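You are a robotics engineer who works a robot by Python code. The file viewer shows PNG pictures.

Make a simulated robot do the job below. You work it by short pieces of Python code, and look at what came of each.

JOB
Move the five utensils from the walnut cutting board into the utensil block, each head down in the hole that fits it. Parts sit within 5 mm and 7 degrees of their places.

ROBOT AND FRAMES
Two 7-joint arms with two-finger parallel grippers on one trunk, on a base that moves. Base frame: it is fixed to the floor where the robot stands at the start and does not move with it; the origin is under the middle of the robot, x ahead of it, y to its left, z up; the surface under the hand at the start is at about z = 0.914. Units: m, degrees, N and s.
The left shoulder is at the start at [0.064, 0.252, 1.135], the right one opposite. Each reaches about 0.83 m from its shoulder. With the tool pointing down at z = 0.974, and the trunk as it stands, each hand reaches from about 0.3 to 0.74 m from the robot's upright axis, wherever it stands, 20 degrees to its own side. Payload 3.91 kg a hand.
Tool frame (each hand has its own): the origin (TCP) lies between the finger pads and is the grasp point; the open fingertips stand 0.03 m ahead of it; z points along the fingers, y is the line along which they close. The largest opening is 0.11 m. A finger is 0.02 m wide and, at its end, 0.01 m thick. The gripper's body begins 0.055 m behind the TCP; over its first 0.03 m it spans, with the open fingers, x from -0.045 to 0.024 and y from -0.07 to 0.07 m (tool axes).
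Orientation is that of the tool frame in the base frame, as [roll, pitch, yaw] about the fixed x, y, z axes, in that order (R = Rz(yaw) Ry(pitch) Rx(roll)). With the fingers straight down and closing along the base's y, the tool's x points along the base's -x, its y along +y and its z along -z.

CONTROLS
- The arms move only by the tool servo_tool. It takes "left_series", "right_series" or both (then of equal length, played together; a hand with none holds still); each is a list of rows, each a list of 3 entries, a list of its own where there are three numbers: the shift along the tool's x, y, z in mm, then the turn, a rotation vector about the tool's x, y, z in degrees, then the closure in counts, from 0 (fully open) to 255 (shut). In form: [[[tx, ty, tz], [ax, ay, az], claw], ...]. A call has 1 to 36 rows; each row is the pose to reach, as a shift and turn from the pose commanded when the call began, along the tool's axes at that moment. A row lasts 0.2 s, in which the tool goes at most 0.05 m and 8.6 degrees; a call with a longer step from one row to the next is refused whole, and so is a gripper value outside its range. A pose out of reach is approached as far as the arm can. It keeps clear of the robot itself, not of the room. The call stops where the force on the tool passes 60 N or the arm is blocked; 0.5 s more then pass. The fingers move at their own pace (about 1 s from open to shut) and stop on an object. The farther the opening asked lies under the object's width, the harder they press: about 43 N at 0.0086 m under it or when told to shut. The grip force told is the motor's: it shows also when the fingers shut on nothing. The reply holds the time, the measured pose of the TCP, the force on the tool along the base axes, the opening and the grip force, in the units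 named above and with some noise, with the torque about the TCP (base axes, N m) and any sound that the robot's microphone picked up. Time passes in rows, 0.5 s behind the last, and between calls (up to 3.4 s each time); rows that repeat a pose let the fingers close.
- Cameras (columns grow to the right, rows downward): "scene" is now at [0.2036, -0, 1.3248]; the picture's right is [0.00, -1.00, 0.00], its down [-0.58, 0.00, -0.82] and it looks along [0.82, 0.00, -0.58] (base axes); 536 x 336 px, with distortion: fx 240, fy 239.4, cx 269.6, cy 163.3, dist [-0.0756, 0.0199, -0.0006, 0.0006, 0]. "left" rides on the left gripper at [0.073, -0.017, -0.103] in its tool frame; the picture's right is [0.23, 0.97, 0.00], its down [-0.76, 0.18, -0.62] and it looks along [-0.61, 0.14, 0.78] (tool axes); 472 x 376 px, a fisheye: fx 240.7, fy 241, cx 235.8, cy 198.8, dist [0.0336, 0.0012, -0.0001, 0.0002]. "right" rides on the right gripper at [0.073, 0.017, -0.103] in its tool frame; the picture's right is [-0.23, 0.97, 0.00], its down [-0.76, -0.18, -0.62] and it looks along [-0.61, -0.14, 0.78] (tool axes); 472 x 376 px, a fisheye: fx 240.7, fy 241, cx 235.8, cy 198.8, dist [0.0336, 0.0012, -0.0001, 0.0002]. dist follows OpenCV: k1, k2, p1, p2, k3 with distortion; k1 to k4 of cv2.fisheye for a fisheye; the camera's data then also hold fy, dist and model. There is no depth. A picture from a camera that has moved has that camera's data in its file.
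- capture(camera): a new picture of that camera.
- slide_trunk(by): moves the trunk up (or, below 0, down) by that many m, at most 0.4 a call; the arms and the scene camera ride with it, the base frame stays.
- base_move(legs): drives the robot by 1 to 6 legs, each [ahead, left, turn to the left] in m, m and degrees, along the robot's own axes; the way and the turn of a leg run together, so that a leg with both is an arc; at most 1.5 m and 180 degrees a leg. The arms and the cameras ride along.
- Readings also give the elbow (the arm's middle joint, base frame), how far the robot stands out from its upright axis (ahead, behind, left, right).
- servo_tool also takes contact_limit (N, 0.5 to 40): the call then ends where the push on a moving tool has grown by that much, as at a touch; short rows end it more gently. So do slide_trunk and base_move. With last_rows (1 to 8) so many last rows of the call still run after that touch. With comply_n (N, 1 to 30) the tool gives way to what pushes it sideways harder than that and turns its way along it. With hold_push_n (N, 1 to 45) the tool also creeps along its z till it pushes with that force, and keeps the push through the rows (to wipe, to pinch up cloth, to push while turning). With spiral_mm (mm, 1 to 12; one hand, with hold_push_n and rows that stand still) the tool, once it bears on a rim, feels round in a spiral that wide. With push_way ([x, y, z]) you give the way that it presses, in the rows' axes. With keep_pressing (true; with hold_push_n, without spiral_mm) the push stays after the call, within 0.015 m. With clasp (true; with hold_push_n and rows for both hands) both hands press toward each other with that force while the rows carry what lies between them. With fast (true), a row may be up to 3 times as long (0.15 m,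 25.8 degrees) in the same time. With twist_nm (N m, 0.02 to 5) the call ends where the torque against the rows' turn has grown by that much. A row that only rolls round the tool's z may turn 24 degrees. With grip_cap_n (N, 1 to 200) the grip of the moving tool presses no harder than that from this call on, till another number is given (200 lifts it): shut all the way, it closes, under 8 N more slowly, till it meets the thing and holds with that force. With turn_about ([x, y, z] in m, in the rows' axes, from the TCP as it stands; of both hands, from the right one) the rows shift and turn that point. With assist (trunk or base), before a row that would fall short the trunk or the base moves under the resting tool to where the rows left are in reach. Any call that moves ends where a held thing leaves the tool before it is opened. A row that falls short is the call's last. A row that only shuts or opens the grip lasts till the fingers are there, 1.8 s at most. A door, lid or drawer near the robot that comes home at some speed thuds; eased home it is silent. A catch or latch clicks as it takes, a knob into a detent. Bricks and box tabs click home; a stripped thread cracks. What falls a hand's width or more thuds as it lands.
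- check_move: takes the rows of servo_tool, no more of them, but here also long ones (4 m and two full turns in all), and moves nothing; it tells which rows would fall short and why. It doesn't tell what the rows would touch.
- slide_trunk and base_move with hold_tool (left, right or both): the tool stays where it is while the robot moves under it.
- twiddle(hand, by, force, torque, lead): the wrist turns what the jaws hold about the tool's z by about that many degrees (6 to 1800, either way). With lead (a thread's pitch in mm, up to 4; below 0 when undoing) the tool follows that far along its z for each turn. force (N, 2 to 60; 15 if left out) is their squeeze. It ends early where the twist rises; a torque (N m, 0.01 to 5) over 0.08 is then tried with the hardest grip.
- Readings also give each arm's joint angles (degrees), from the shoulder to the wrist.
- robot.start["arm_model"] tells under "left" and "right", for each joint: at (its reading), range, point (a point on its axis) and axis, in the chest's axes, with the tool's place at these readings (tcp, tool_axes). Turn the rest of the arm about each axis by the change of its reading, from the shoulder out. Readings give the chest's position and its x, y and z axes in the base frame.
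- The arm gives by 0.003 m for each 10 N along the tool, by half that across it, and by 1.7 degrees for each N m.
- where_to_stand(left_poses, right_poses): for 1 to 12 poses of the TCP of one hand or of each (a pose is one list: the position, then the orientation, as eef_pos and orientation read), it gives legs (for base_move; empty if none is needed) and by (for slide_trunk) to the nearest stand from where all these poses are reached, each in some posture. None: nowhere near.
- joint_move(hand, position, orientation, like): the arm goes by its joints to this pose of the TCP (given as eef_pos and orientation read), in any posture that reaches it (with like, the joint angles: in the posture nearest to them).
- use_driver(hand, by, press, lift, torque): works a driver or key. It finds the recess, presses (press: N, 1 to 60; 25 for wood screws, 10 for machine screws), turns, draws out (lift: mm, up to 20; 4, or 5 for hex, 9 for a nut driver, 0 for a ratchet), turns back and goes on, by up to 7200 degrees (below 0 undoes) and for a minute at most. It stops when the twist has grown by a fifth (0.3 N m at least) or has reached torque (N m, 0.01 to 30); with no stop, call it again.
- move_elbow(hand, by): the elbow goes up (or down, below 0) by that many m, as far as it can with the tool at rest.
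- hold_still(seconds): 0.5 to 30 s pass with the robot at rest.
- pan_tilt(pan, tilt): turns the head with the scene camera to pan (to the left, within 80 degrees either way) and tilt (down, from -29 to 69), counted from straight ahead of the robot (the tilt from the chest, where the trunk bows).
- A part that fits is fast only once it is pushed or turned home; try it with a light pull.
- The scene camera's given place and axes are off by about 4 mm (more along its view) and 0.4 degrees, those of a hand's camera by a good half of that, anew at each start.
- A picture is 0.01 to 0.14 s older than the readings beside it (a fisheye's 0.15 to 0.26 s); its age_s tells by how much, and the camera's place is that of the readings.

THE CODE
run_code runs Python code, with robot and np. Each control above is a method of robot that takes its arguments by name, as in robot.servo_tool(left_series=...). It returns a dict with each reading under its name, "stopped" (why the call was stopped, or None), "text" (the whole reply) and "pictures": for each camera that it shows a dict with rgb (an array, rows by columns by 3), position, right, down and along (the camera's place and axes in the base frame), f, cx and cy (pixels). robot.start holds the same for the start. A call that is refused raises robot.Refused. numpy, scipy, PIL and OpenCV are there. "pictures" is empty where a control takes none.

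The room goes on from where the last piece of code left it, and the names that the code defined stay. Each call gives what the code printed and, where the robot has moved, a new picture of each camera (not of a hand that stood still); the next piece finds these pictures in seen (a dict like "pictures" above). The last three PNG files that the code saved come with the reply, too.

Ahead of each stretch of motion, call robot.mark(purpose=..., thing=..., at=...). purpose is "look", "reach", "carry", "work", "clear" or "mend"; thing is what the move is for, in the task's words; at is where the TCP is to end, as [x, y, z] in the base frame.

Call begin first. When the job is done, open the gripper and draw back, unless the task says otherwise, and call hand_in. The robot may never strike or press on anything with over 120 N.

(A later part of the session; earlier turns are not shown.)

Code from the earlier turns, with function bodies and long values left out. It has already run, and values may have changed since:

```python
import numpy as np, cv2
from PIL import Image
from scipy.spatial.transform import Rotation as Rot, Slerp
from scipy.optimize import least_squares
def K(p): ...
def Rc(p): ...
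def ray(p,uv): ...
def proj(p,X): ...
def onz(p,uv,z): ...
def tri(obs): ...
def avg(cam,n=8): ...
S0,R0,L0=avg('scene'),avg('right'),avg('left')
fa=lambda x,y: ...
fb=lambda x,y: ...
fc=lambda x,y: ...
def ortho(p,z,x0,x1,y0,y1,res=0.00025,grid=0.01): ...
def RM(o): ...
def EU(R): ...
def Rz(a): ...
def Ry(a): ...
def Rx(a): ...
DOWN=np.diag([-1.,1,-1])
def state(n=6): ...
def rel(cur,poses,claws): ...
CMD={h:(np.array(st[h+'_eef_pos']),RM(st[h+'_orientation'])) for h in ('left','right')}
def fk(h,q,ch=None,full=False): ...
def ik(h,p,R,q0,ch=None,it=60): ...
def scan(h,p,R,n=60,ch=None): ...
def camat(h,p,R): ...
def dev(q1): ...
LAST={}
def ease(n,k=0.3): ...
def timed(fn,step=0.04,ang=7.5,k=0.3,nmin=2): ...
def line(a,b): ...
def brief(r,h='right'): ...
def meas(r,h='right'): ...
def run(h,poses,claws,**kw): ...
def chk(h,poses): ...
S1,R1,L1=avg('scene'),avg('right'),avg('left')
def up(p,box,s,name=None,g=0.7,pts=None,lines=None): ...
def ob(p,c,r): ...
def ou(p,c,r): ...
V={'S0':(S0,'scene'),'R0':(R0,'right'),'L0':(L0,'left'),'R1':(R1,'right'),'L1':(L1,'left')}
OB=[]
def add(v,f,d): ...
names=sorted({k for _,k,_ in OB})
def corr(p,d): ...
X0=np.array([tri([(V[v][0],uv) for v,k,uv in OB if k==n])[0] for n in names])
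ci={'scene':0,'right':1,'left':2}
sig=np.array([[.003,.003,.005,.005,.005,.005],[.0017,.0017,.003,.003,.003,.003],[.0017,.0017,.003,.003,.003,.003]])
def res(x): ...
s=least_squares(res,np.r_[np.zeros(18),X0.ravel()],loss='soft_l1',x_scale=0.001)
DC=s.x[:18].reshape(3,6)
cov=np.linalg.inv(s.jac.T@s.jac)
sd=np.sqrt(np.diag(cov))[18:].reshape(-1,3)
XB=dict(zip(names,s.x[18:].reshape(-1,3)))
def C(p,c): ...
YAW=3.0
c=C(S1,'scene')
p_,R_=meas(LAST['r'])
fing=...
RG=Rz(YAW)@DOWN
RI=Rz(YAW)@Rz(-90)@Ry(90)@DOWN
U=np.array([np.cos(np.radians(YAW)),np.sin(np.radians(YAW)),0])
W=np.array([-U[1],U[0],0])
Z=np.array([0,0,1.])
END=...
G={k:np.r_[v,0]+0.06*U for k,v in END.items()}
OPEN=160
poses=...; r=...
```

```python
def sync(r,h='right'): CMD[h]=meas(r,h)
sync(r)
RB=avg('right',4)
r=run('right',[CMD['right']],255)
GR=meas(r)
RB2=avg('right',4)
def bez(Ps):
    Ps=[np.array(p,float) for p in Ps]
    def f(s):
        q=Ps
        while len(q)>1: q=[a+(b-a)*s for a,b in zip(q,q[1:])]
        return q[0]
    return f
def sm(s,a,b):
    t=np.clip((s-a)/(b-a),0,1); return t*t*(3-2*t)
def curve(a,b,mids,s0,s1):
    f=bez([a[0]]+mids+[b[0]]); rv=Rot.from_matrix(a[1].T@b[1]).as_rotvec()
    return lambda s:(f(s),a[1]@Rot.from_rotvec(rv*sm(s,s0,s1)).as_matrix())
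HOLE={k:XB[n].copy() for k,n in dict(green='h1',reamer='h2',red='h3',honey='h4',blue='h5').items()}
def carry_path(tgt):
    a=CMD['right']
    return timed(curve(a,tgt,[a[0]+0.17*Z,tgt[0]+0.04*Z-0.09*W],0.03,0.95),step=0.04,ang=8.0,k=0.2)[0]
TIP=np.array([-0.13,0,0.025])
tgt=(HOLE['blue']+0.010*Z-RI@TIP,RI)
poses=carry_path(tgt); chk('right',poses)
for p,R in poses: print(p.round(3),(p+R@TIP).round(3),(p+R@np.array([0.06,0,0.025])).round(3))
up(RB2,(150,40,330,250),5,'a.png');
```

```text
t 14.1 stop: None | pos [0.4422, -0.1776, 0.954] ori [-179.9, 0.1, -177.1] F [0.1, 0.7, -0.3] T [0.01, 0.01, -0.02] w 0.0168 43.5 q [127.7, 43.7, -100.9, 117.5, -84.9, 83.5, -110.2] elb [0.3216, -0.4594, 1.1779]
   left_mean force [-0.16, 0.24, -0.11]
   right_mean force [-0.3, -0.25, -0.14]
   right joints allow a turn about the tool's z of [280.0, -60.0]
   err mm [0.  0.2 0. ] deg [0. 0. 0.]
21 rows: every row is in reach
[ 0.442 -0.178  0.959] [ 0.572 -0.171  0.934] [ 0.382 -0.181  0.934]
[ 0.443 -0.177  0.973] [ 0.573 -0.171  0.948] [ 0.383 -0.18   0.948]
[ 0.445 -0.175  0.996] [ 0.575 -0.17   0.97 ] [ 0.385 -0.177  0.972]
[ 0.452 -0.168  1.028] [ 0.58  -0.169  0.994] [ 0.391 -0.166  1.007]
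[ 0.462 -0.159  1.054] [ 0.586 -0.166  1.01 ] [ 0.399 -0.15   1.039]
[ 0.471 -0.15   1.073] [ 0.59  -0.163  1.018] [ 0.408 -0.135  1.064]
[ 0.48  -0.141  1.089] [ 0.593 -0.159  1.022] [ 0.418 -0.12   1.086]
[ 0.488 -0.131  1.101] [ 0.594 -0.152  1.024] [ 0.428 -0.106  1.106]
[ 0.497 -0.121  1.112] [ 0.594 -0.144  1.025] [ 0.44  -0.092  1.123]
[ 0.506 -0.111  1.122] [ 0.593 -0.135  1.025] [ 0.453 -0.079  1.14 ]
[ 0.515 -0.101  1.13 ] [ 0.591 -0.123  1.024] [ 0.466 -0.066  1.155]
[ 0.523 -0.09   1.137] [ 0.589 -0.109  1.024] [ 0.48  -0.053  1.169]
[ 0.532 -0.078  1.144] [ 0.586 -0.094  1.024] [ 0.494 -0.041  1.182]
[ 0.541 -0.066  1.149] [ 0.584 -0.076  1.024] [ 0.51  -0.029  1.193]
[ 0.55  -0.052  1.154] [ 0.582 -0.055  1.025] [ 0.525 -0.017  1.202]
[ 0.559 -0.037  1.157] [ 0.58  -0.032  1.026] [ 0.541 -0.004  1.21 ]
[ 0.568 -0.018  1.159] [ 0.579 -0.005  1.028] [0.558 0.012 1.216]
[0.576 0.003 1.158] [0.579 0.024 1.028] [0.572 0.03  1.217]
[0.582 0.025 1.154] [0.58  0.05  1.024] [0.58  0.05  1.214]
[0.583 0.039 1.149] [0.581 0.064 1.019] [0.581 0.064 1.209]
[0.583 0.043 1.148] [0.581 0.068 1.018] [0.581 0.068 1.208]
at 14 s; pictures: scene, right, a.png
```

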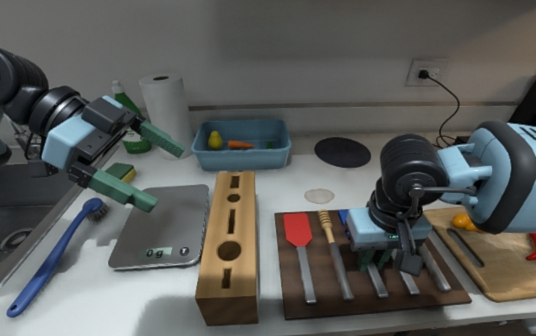

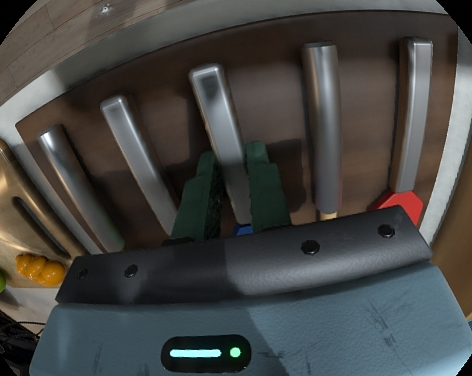

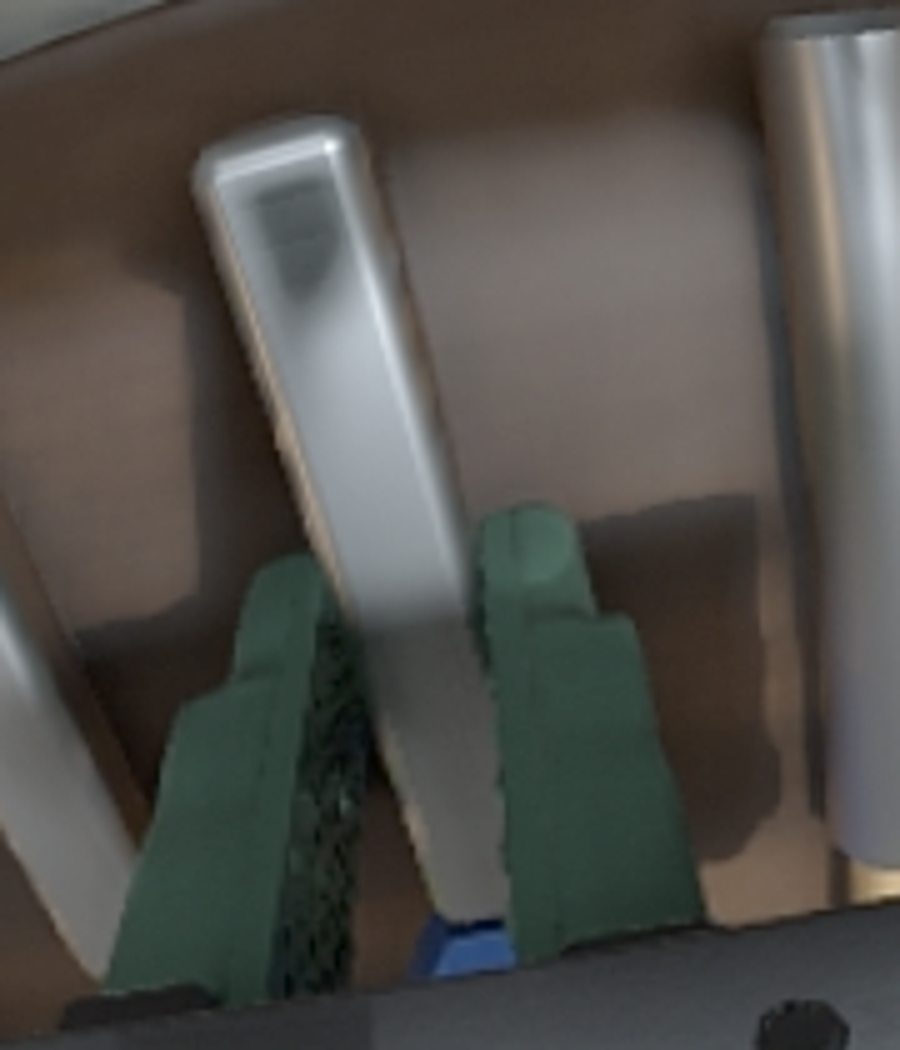

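```python
robot.mark(purpose='carry',thing='blue pastry brush',at=(tgt[0]-0.09*Z).tolist())
r=run('right',poses,255)
S2,R2,L2=avg('scene'),avg('right',4),avg('left')
def box(pose,tip,w,t,l=0.07,Ru=np.eye(3)):
    p,R=pose; f=lambda a,b,c: p+R@(tip+Ru@np.array([a,b*w/2,c*t/2]))
    cs=[(1,1),(1,-1),(-1,-1),(-1,1)]
    return [[f(0,*c) for c in cs+cs[:1]]]+[[f(a,*c) for a in np.linspace(0,l,5)] for c in cs]
def slot(c,l,w): return [c+a*U*l/2+b*W*w/2 for a,b in [(1,1),(1,-1),(-1,-1),(-1,1),(1,1)]]
def circ(c,d): return [c+d/2*(np.cos(a)*U+np.sin(a)*W) for a in np.linspace(0,2*np.pi,33)]
def view(p,X,hw,hh,s,**kw):
    u=proj(p,X)[0].round().astype(int); b=(u[0]-hw,u[1]-hh,u[0]+hw,u[1]+hh); print('box',[int(v) for v in b],'s',s)
    return up(p,b,s,**kw)
Ls=box(meas(r),TIP,0.038,0.014)+[slot(HOLE['blue'],0.040,0.017)]
for p,n in ((C(S2,'scene'),'a.png'),(C(L2,'left'),'b.png')):
    Image.fromarray(np.hstack([view(p,HOLE['blue']+0.04*Z,32,50,11),view(p,HOLE['blue']+0.04*Z,32,50,11,lines=Ls)])).save(n)
```

```text
t 15.5 stop: stopped in row 5 (right hand): the held thing left the tool; the commanded pose is now the measured one | pos [0.4563, -0.1621, 1.0453] ori [173.8, -7.0, 176.8] F [0.5, -0.4, 0.5] T [-0.04, 0.0, 0.0] w 0.0 25.3 q [133.8, 41.3, -93.7, 106.5, -67.2, 90.2, -111.1] elb [0.326, -0.4485, 1.2061]
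   right joints allow a turn about the tool's z of [300.0, -60.0]
   stopped in row 5 (right hand) the held thing left the tool; the commanded pose is now the measured one
   err mm [-126.3 -205.  -102.3] deg [-59.29 -65.85  62.76]
box [201, 115, 265, 215] s 11
box [201, 115, 265, 215] s 11
box [306, 86, 370, 186] s 11
box [306, 86, 370, 186] s 11
at 15 s; pictures: scene, right, a.png, b.png
```

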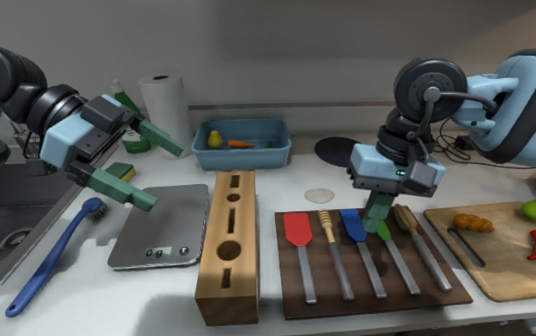

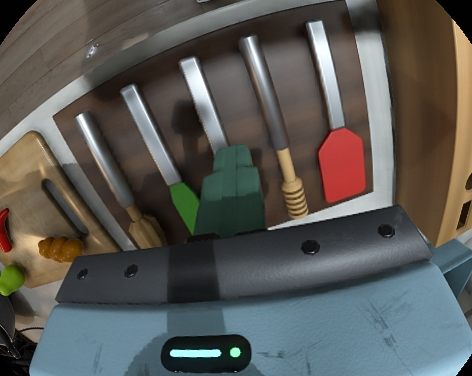

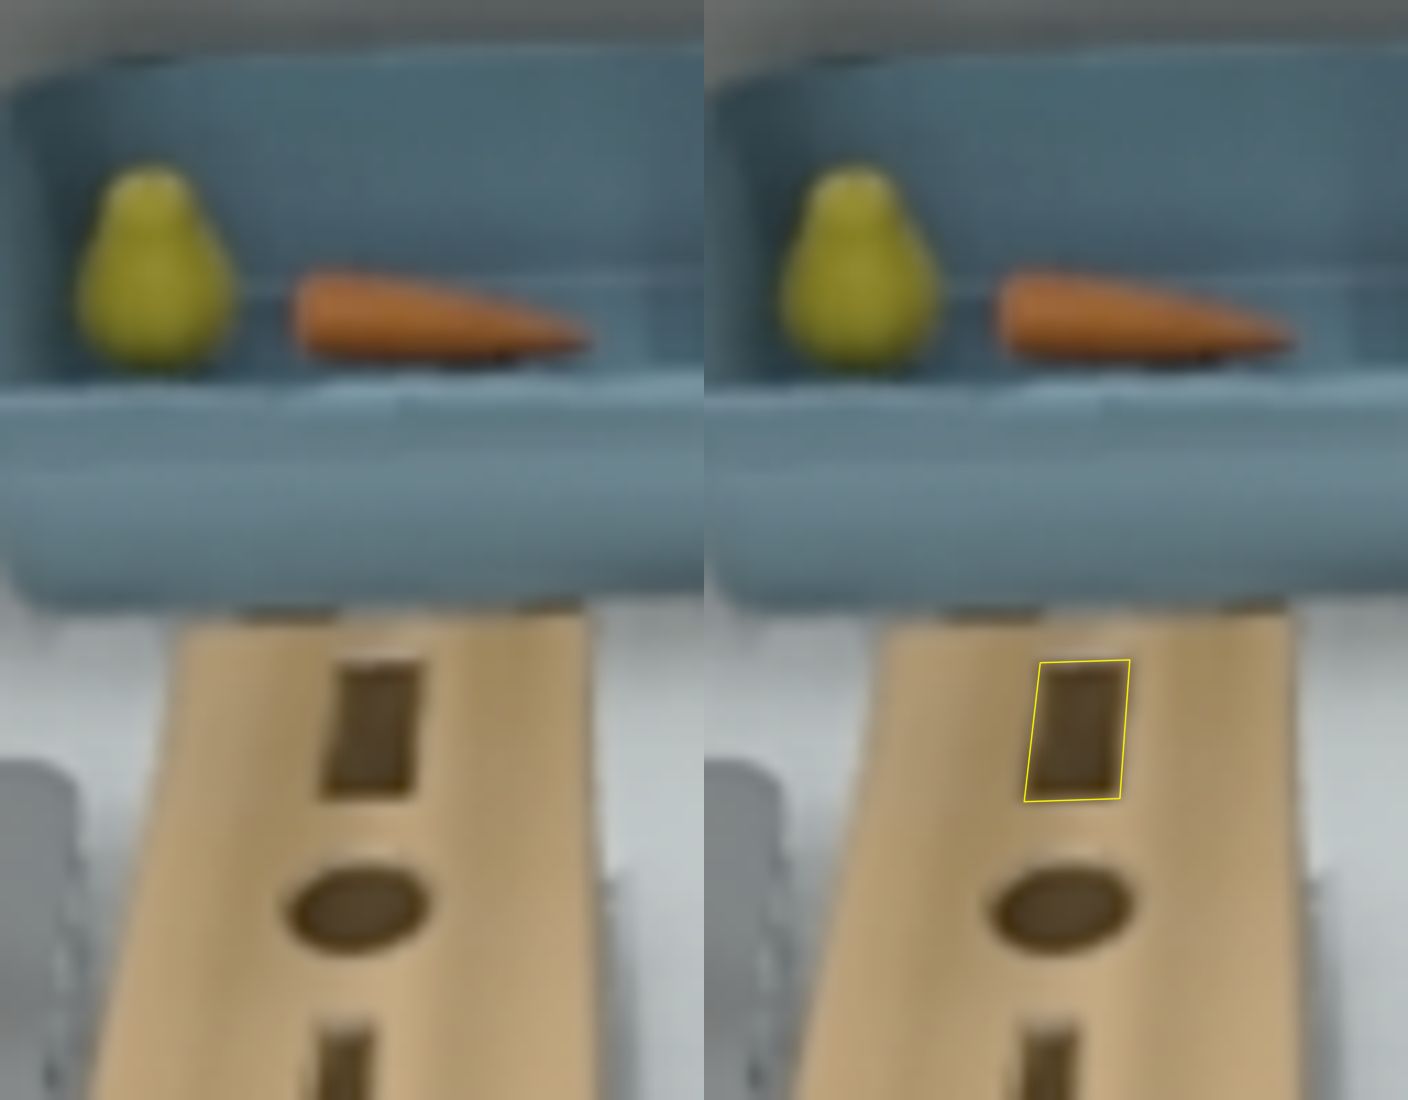

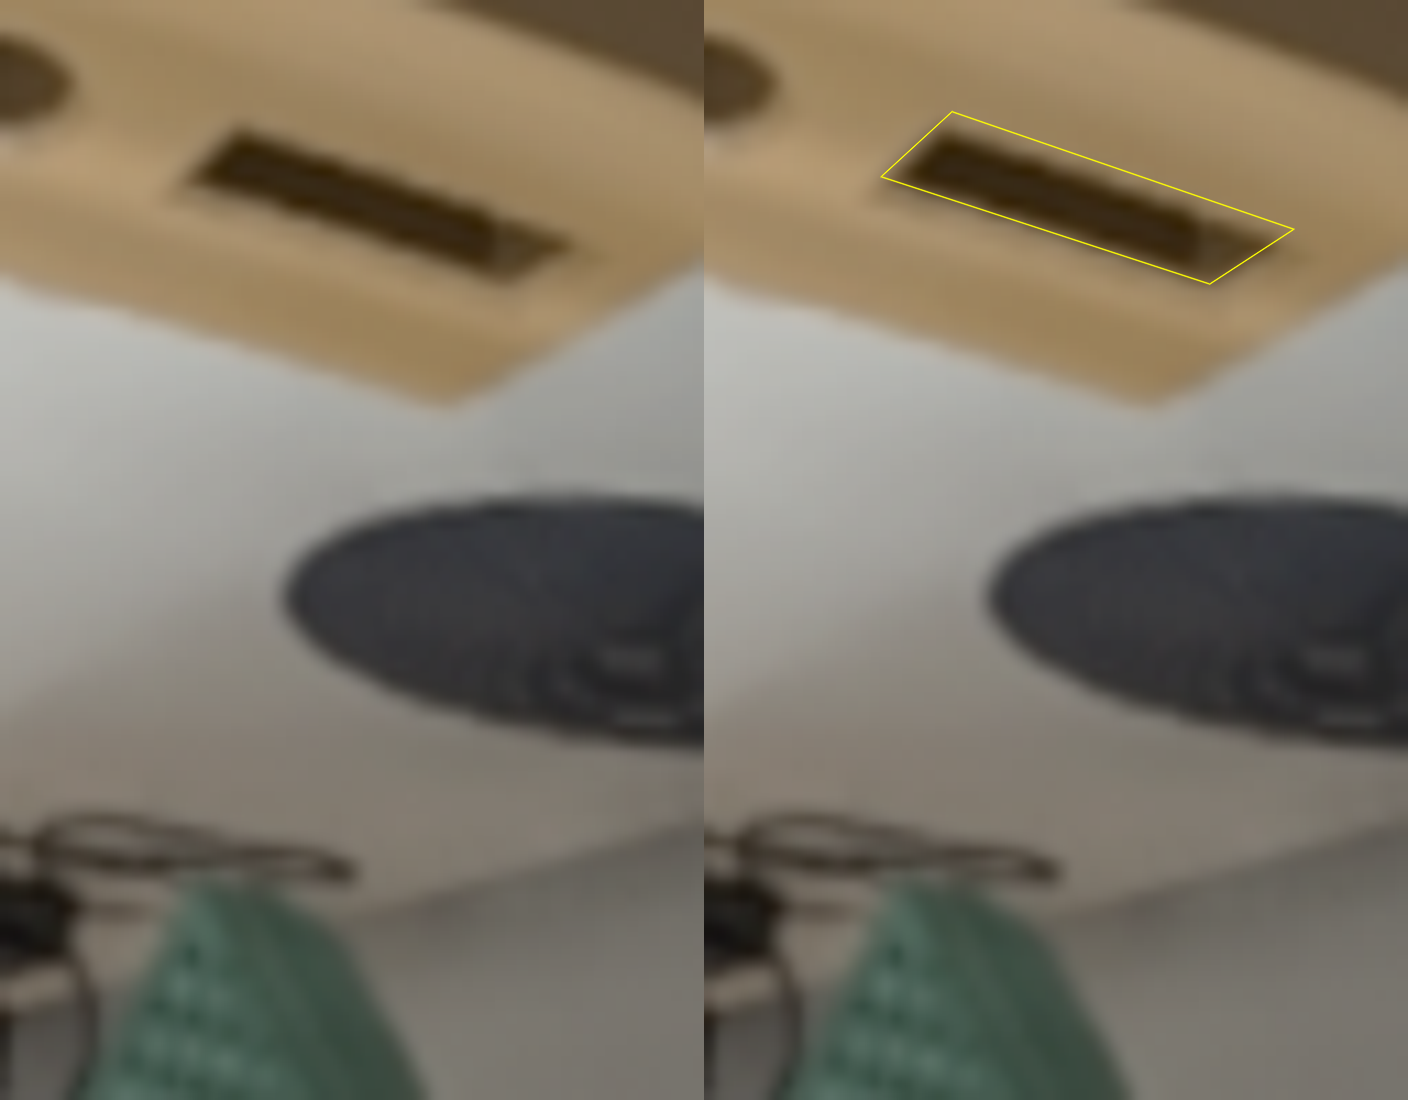

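```python
sync(r); print(r['text'])
Image.fromarray(np.hstack([up(RB,(165,55,305,245),5,g=0.55),up(RB2,(165,55,305,245),5,g=0.55)])).save('a.png')
up(R2,(60,10,380,240),4,'b.png',g=0.6)
p_,R_=meas(r)
a=view(C(S2,'scene'),p_+R_@np.array([0,0,0.01]),35,35,10); b=view(C(L2,'left'),p_+R_@np.array([0,0,0.01]),35,35,10)
Image.fromarray(np.vstack([np.hstack([a,b]),np.hstack([up(S2,(100,160,170,230),10),up(S2,(130,110,200,180),10)])])).save('c.png')
```

```text
time_s: 15.5
left_eef_pos: [0.4699, 0.1633, 1.1305]
left_orientation: [179.9, 50.0, 90.2]
left_force: [-0.2, 0.1, 0.4]
left_ft_torque: [-0.03, 0.0, 0.0]
left_grip_width: 0.11
left_grasp_force: 0.0
left_joint angles: [102.5, 52.1, -48.6, 107.9, 118.3, -78.8, -32.0]
left_elbow: [0.2872, 0.4991, 1.0943]
right_eef_pos: [0.4563, -0.1621, 1.0453]
right_orientation: [173.8, -7.0, 176.8]
right_force: [0.5, -0.4, 0.5]
right_ft_torque: [-0.04, 0.0, 0.0]
right_grip_width: 0.0
right_grasp_force: 25.3
right_joint angles: [133.8, 41.3, -93.7, 106.5, -67.2, 90.2, -111.1]
right_elbow: [0.326, -0.4485, 1.2061]
right joints allow a turn about the tool's z of: [300.0, -60.0]
trunk travel left (down, up): [-0.396, 0.119]
robot x, y, heading: [-0.0002, -0.0022, -0.0]
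stands out: [0.54, 0.293, 0.581, 0.515]
chest position: [0.047, -0.0004, 1.1407]
chest axes: [[0.8893, 0.0, -0.4574], [0.0, 1.0, -0.0001], [0.4574, 0.0, 0.8893]]
head pan, tilt: [0.0, 35.2]
stopped in row 5 (right hand): the held thing left the tool; the commanded pose is now the measured one
box [337, 183, 407, 253] s 10
box [179, 111, 249, 181] s 10
at 15 s; pictures: a.png, b.png, c.png
```

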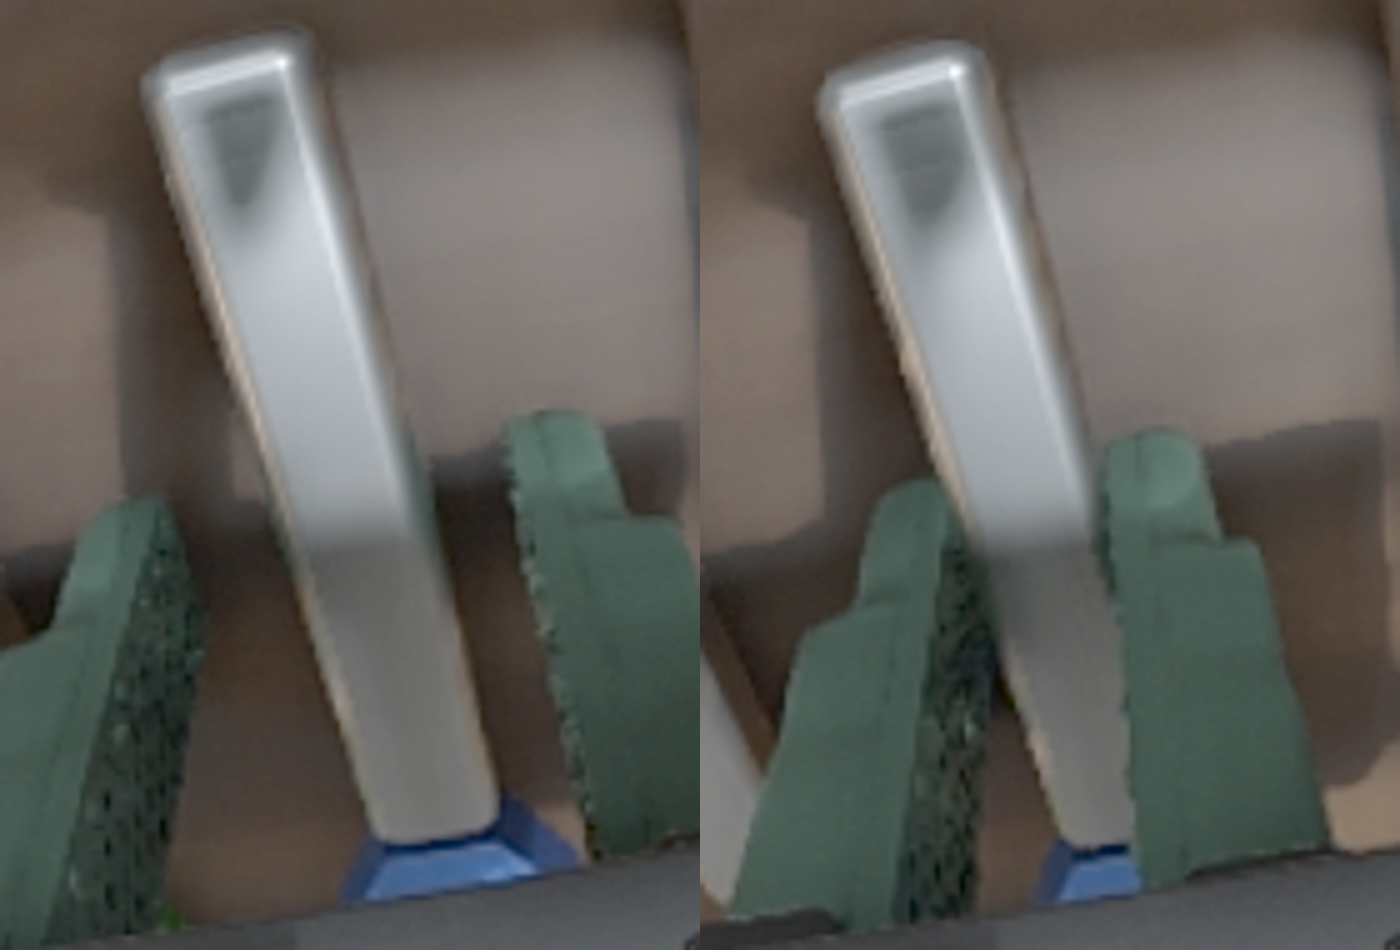

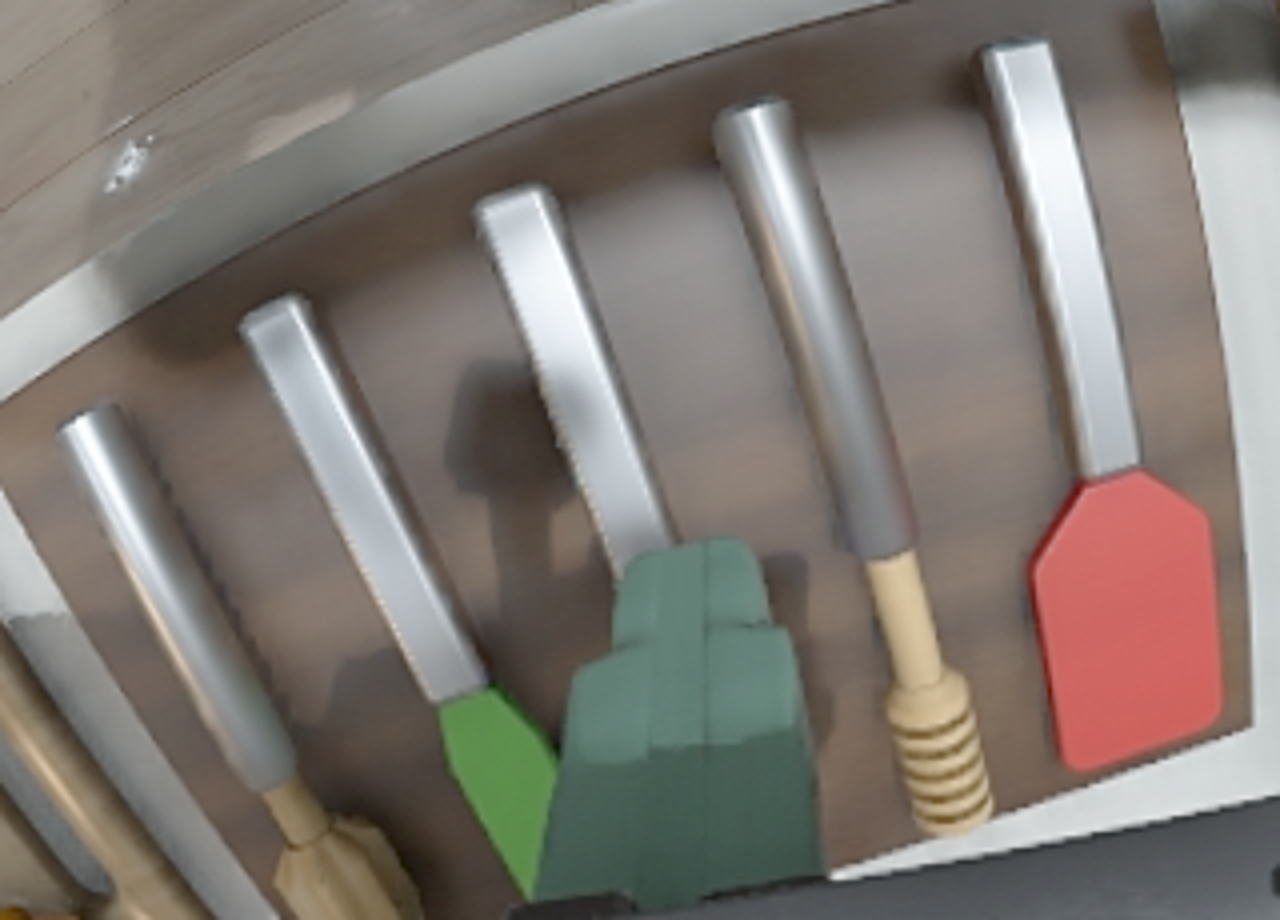

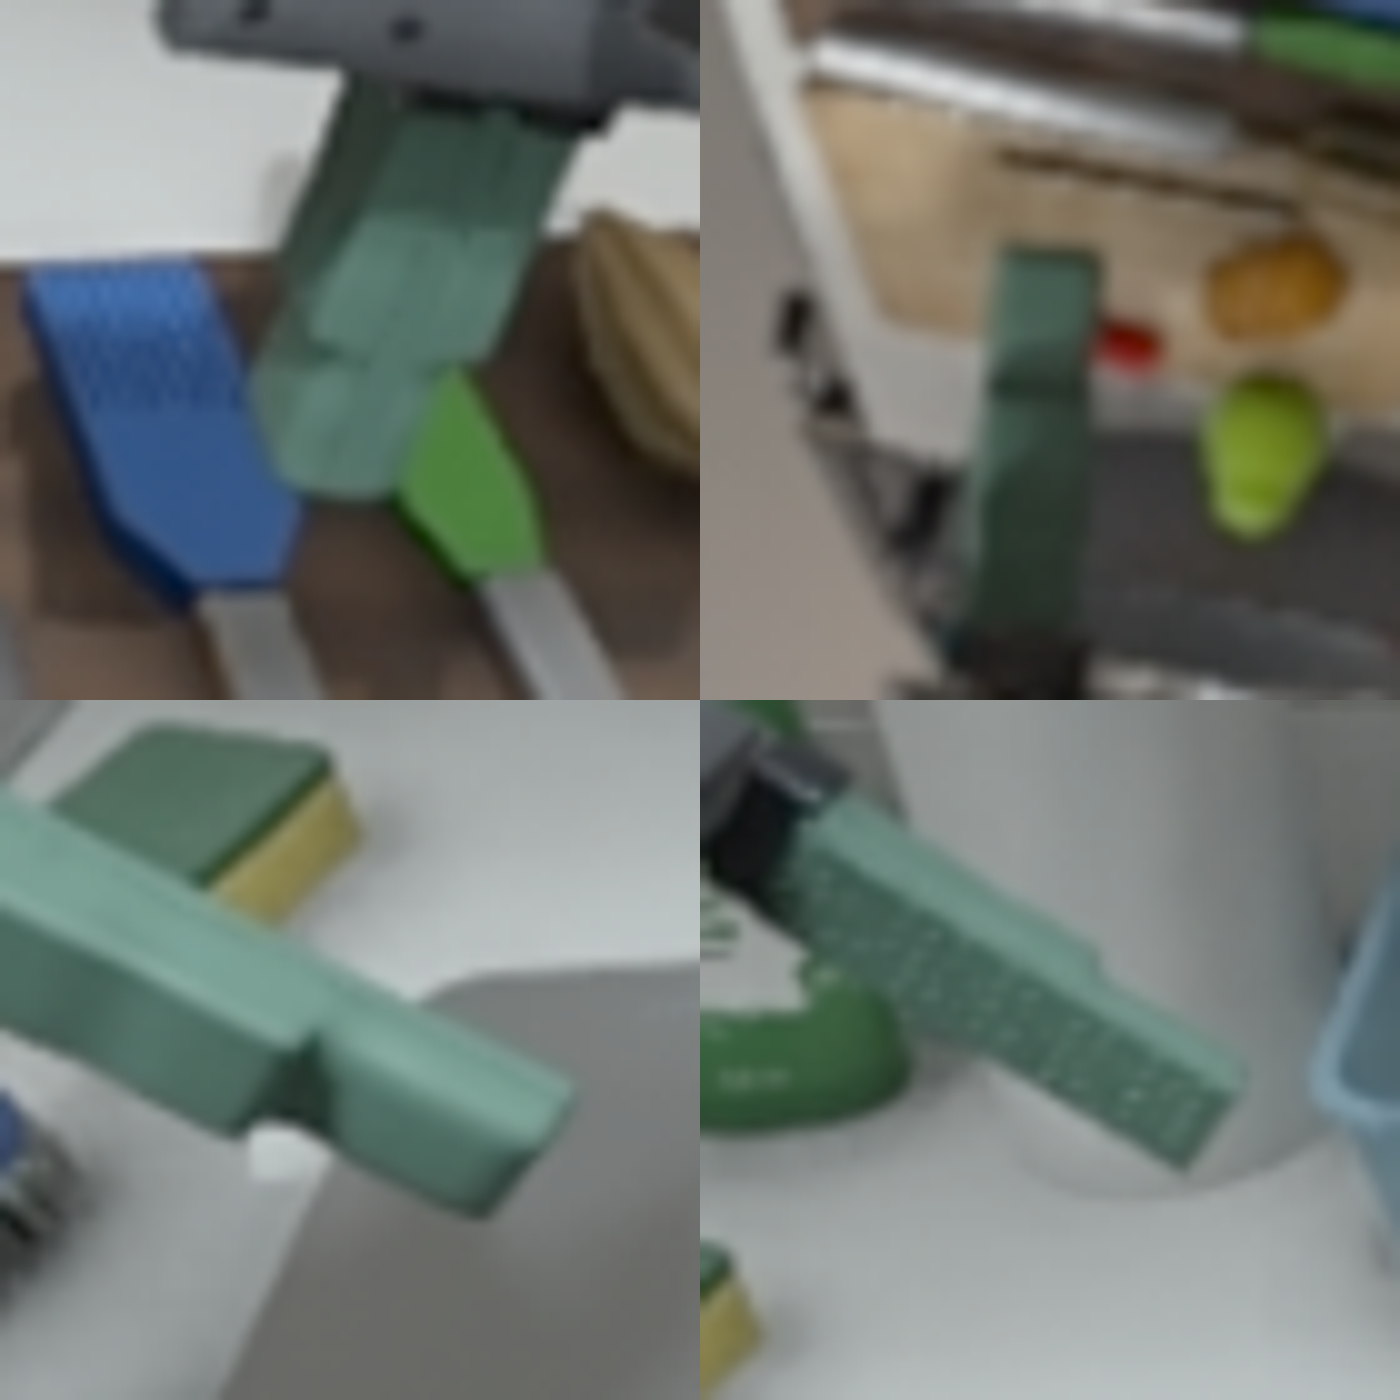

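```python
f1=lambda x,y:(165+(x+.5)/5-.5,55+(y+.5)/5-.5)
def intool(p,pose,uv,ax,val):
    d=pose[1].T@ray(p,uv)[0]; o=pose[1].T@(p['position']-pose[0]); return o+d*(val-o[ax])/d[ax]
for cc in (lambda p:p,lambda p:C(p,'right')):
  for z in (0.027,0.03):
    print(z,[ (intool(cc(RB),GR,f1(*uv),2,z)*1000).round(1) for uv in ((160,497),(505,422),(205,625))],[(intool(cc(RB2),GR,f1(*uv),2,z)*1000).round(1) for uv in ((242,482),(410,443))])
# handle outline in tool frame
for z in (0.022,0.026):
    print(z,[(intool(C(RB2,'right'),GR,f1(*uv),2,z)*1000).round(1) for uv in ((117,100),(292,65),(245,500),(395,440),(360,835))])
ims=[ortho(C(p,c),0.930,0.36,0.52,-0.21,-0.02,res=0.0002) for p,c in ((RB,'right'),(R1,'right'),(R2,'right'),(S2,'scene'))]
Image.fromarray(np.hstack(ims[:2])).save('a.png');Image.fromarray(np.hstack(ims[2:])).save('b.png')
up(L2,(175,75,295,145),12,'c.png');
```

```text
0.027 [array([ 12. , -22.8,  27. ]), array([12.3, 19.8, 27. ]), array([ -7.4, -22.9,  27. ])] [array([ 11.5, -12.3,  27. ]), array([12. ,  8.5, 27. ])]
0.03 [array([ 10.6, -23.7,  30. ]), array([10.9, 19.9, 30. ]), array([ -9.3, -23.8,  30. ])] [array([ 10.1, -12.9,  30. ]), array([10.6,  8.3, 30. ])]
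0.027 [array([ 11.7, -21.9,  27. ]), array([11.8, 20.3, 27. ]), array([ -7.5, -22.1,  27. ])] [array([ 11.2, -11.5,  27. ]), array([11.6,  9.1, 27. ])]
0.03 [array([ 10.3, -22.8,  30. ]), array([10.4, 20.3, 30. ]), array([ -9.3, -23.1,  30. ])] [array([  9.8, -12.1,  30. ]), array([10.2,  8.9, 30. ])]
0.022 [array([ 58.7, -10.6,  22. ]), array([57.5,  7.1, 22. ]), array([ 11.2, -10.7,  22. ]), array([14.7,  7.8, 22. ]), array([-43.7,  -9.9,  22. ])]
0.026 [array([ 58.3, -11.5,  26. ]), array([57. ,  6.8, 26. ]), array([  9.3, -11.6,  26. ]), array([12.8,  7.5, 26. ]), array([-47.4, -10.8,  26. ])]
at 15 s; pictures: a.png, b.png, c.png
```

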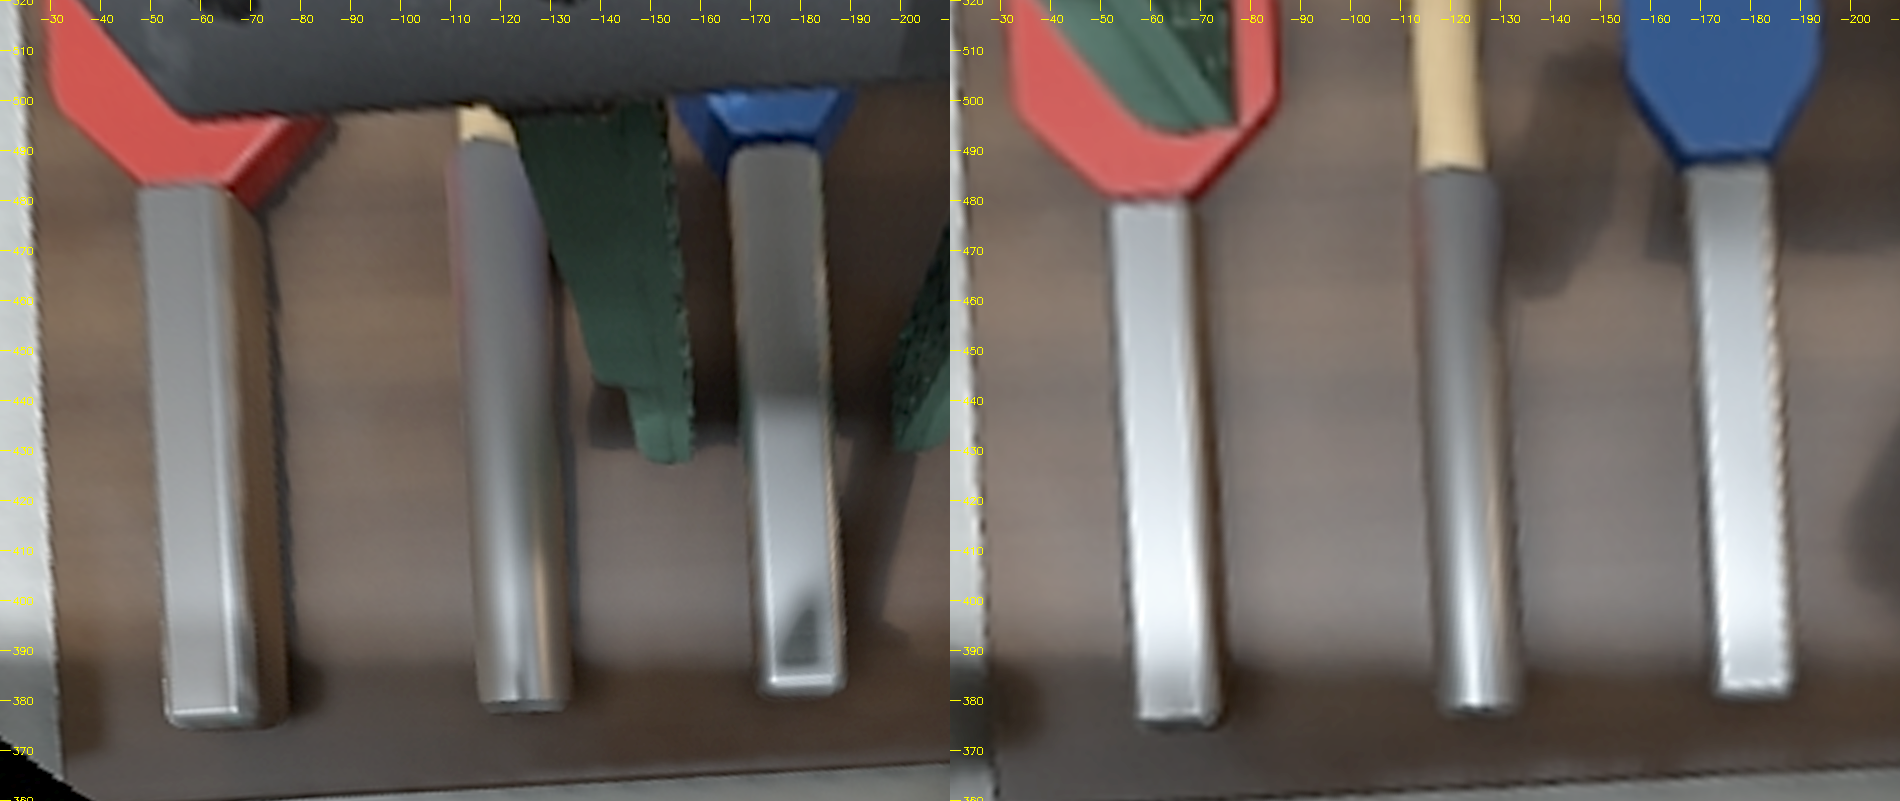

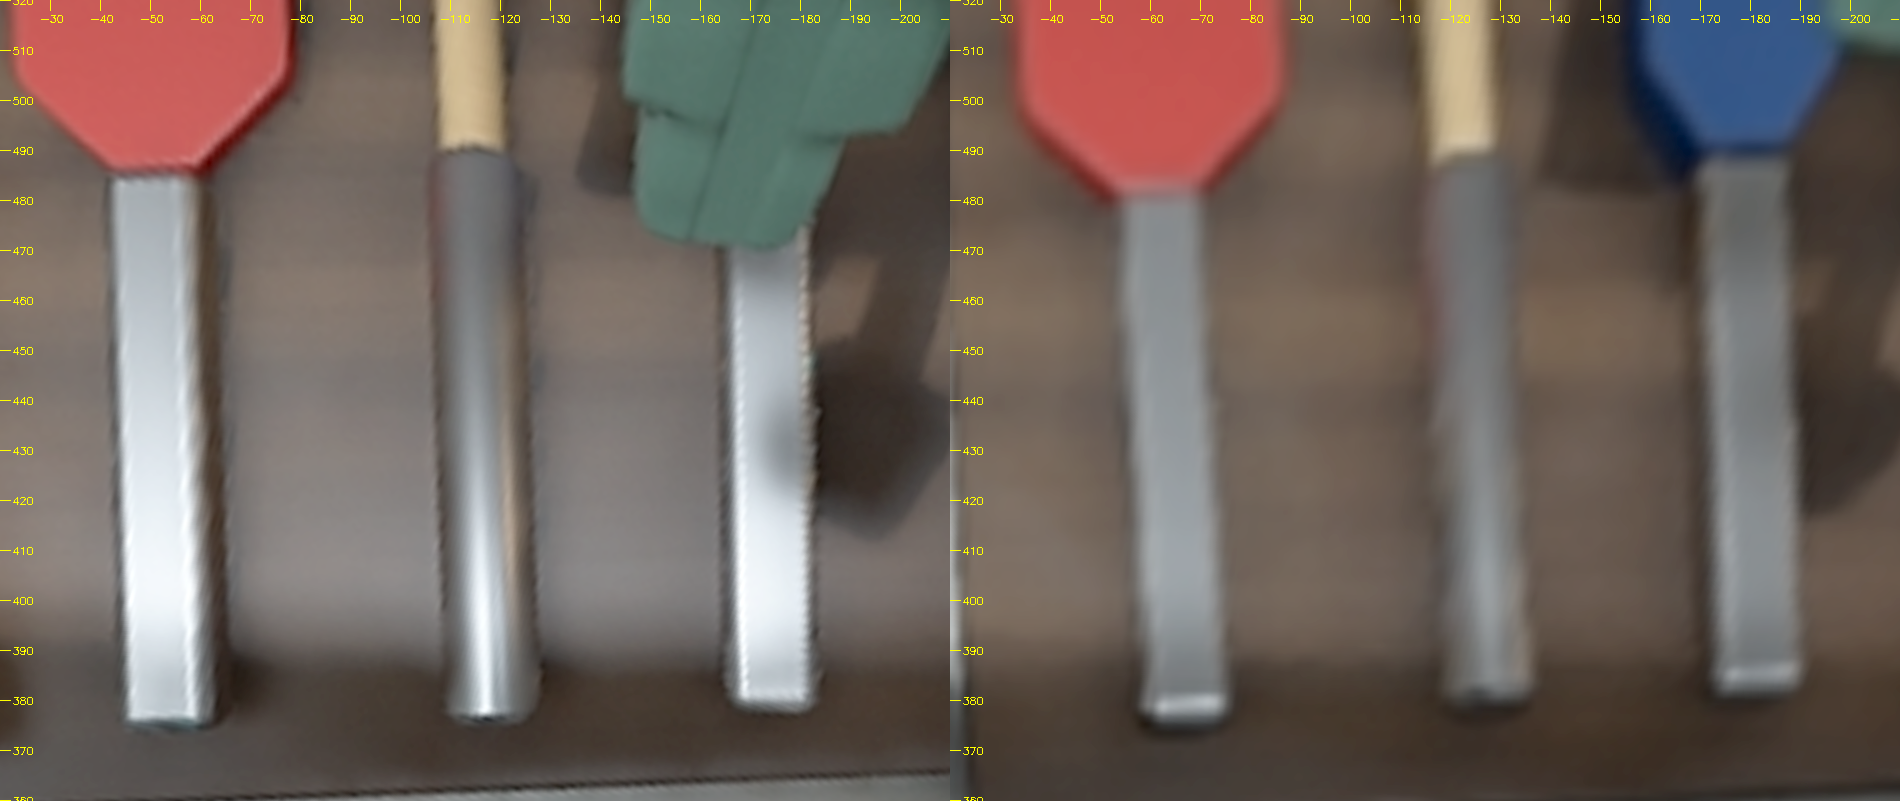

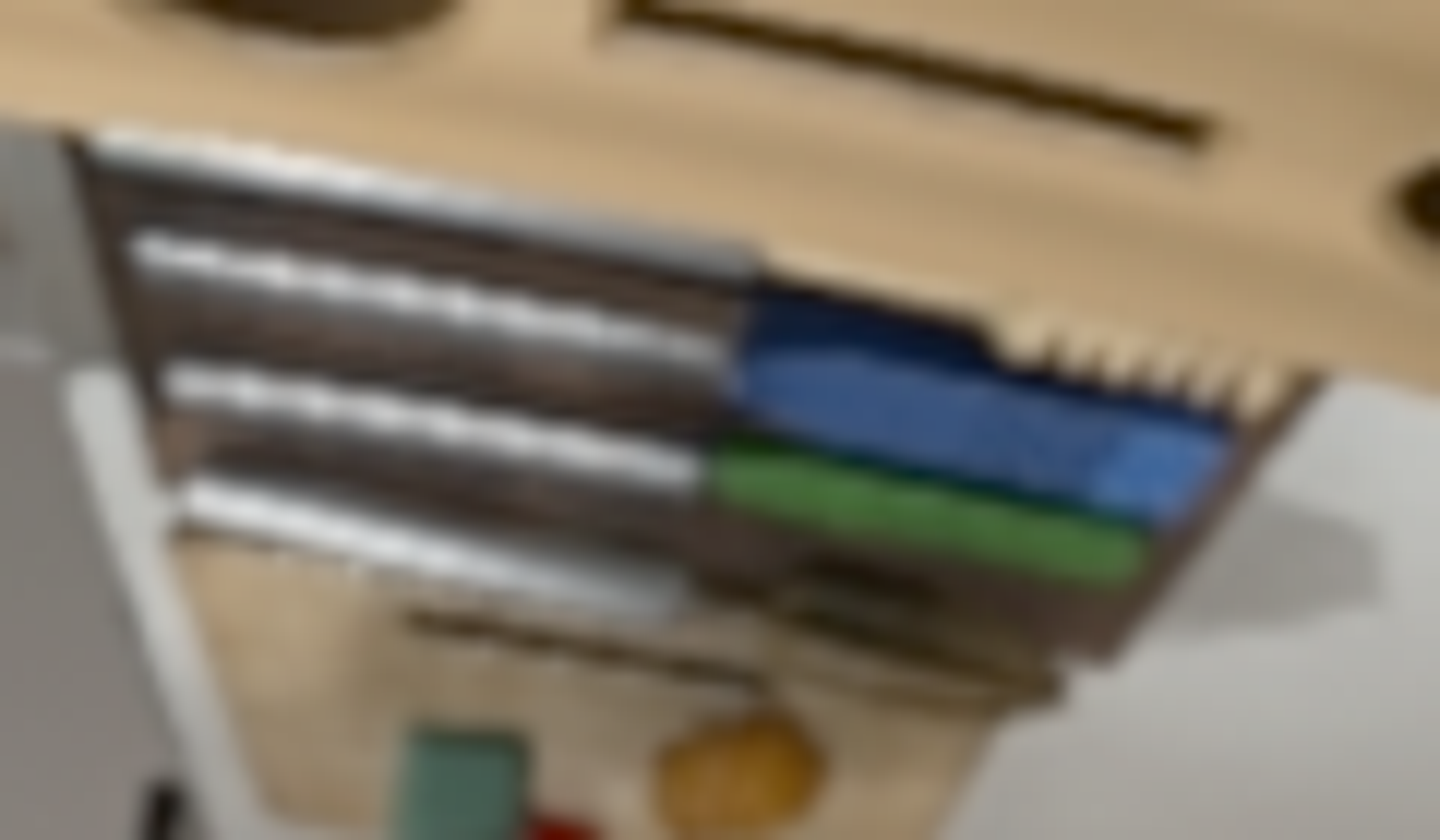

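```python
g=np.array([0.452,-0.1757,0.9530])
robot.mark(purpose='mend',thing='blue pastry brush',at=g.tolist())
a=CMD['right']
poses,sv=timed(curve(a,(g+0.004*Z,RG),[g+0.07*Z,g+0.04*Z],0,0.6),step=0.022,k=0.3)
poses+= [(g,RG)]
if chk('right',poses):
    r=run('right',poses,OPEN)
    if not r['stopped']:
        r=run('right',[CMD['right']]*4,255)
        GR=meas(r); RB3=avg('right',4)
        Image.fromarray(np.hstack([up(RB2,(165,35,305,245),5,g=0.55),up(RB3,(165,35,305,245),5,g=0.55)])).save('a.png')
```

```text
7 rows: every row is in reach
t 17.2 stop: None | pos [0.4524, -0.1753, 0.9542] ori [179.8, -0.1, -176.8] F [-0.2, -0.6, 2.3] T [-0.08, -0.05, -0.03] w 0.0415 0.1 q [128.1, 42.5, -100.9, 114.9, -84.0, 83.4, -112.1] elb [0.3258, -0.454, 1.1742]
   right joints allow a turn about the tool's z of [280.0, -60.0]
   err mm [0.4 0.4 1.2] deg [0.19 0.11 0.2 ]
t 18.6 stop: None | pos [0.4526, -0.1758, 0.9541] ori [-179.9, 0.0, -176.7] F [0.8, -2.1, 3.0] T [-0.03, -0.04, 0.0] w 0.017 43.0 q [128.2, 42.6, -100.9, 114.9, -84.2, 83.5, -112.0] elb [0.3258, -0.454, 1.1742]
   left_mean force [-0.04, 0.01, 0.05]
   right_mean force [0.14, -1.32, 2.9]
   right joints allow a turn about the tool's z of [280.0, -60.0]
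   err mm [ 0.6 -0.1  1.1] deg [-0.1  -0.01  0.3 ]
at 19 s; pictures: scene, right, a.png
```

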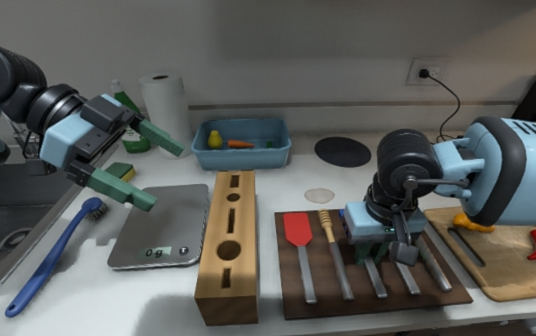

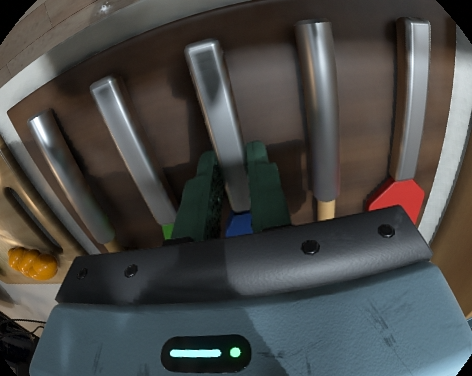

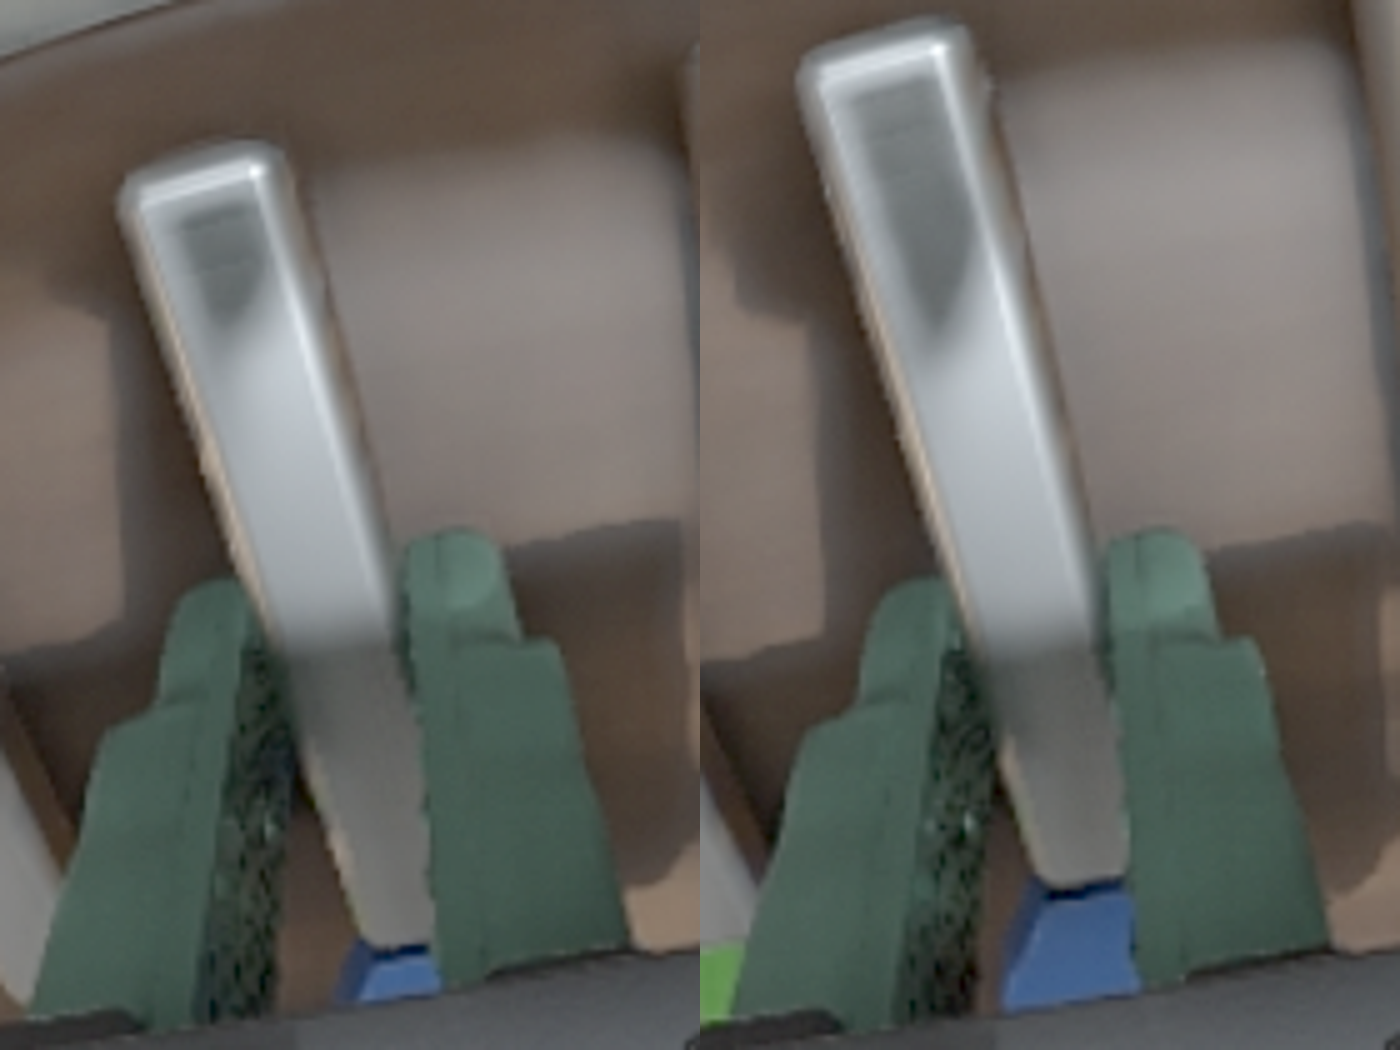

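```python
robot.mark(purpose='carry',thing='blue pastry brush',at=(tgt[0]-0.1*Z).tolist())
poses=[(g+z*Z,RG) for z in (0.0015,0.0035,0.006,0.009,0.012,0.012,0.012)]
r=run('right',poses,255)
RB4=avg('right',4); L3=avg('left'); S3=avg('scene')
Image.fromarray(np.hstack([up(RB3,(165,35,305,245),5,g=0.55),up(RB4,(165,35,305,245),5,g=0.55)])).save('a.png')
up(L3,(175,75,295,145),12,'c.png');
```

```text
t 20.1 stop: None | pos [0.4519, -0.1748, 0.9647] ori [179.9, -0.1, -176.6] F [-0.1, 0.1, -1.7] T [0.04, 0.08, -0.02] w 0.017 43.2 q [129.1, 42.6, -99.9, 114.6, -82.7, 84.6, -112.4] elb [0.3246, -0.4553, 1.1804]
   left_mean force [0.22, 0.03, 0.03]
   right_mean force [0.64, 0.07, -0.44]
   right joints allow a turn about the tool's z of [300.0, -60.0]
   err mm [-0.1  0.9 -0.3] deg [0.09 0.11 0.4 ]
at 20 s; pictures: scene, right, a.png, c.png
```

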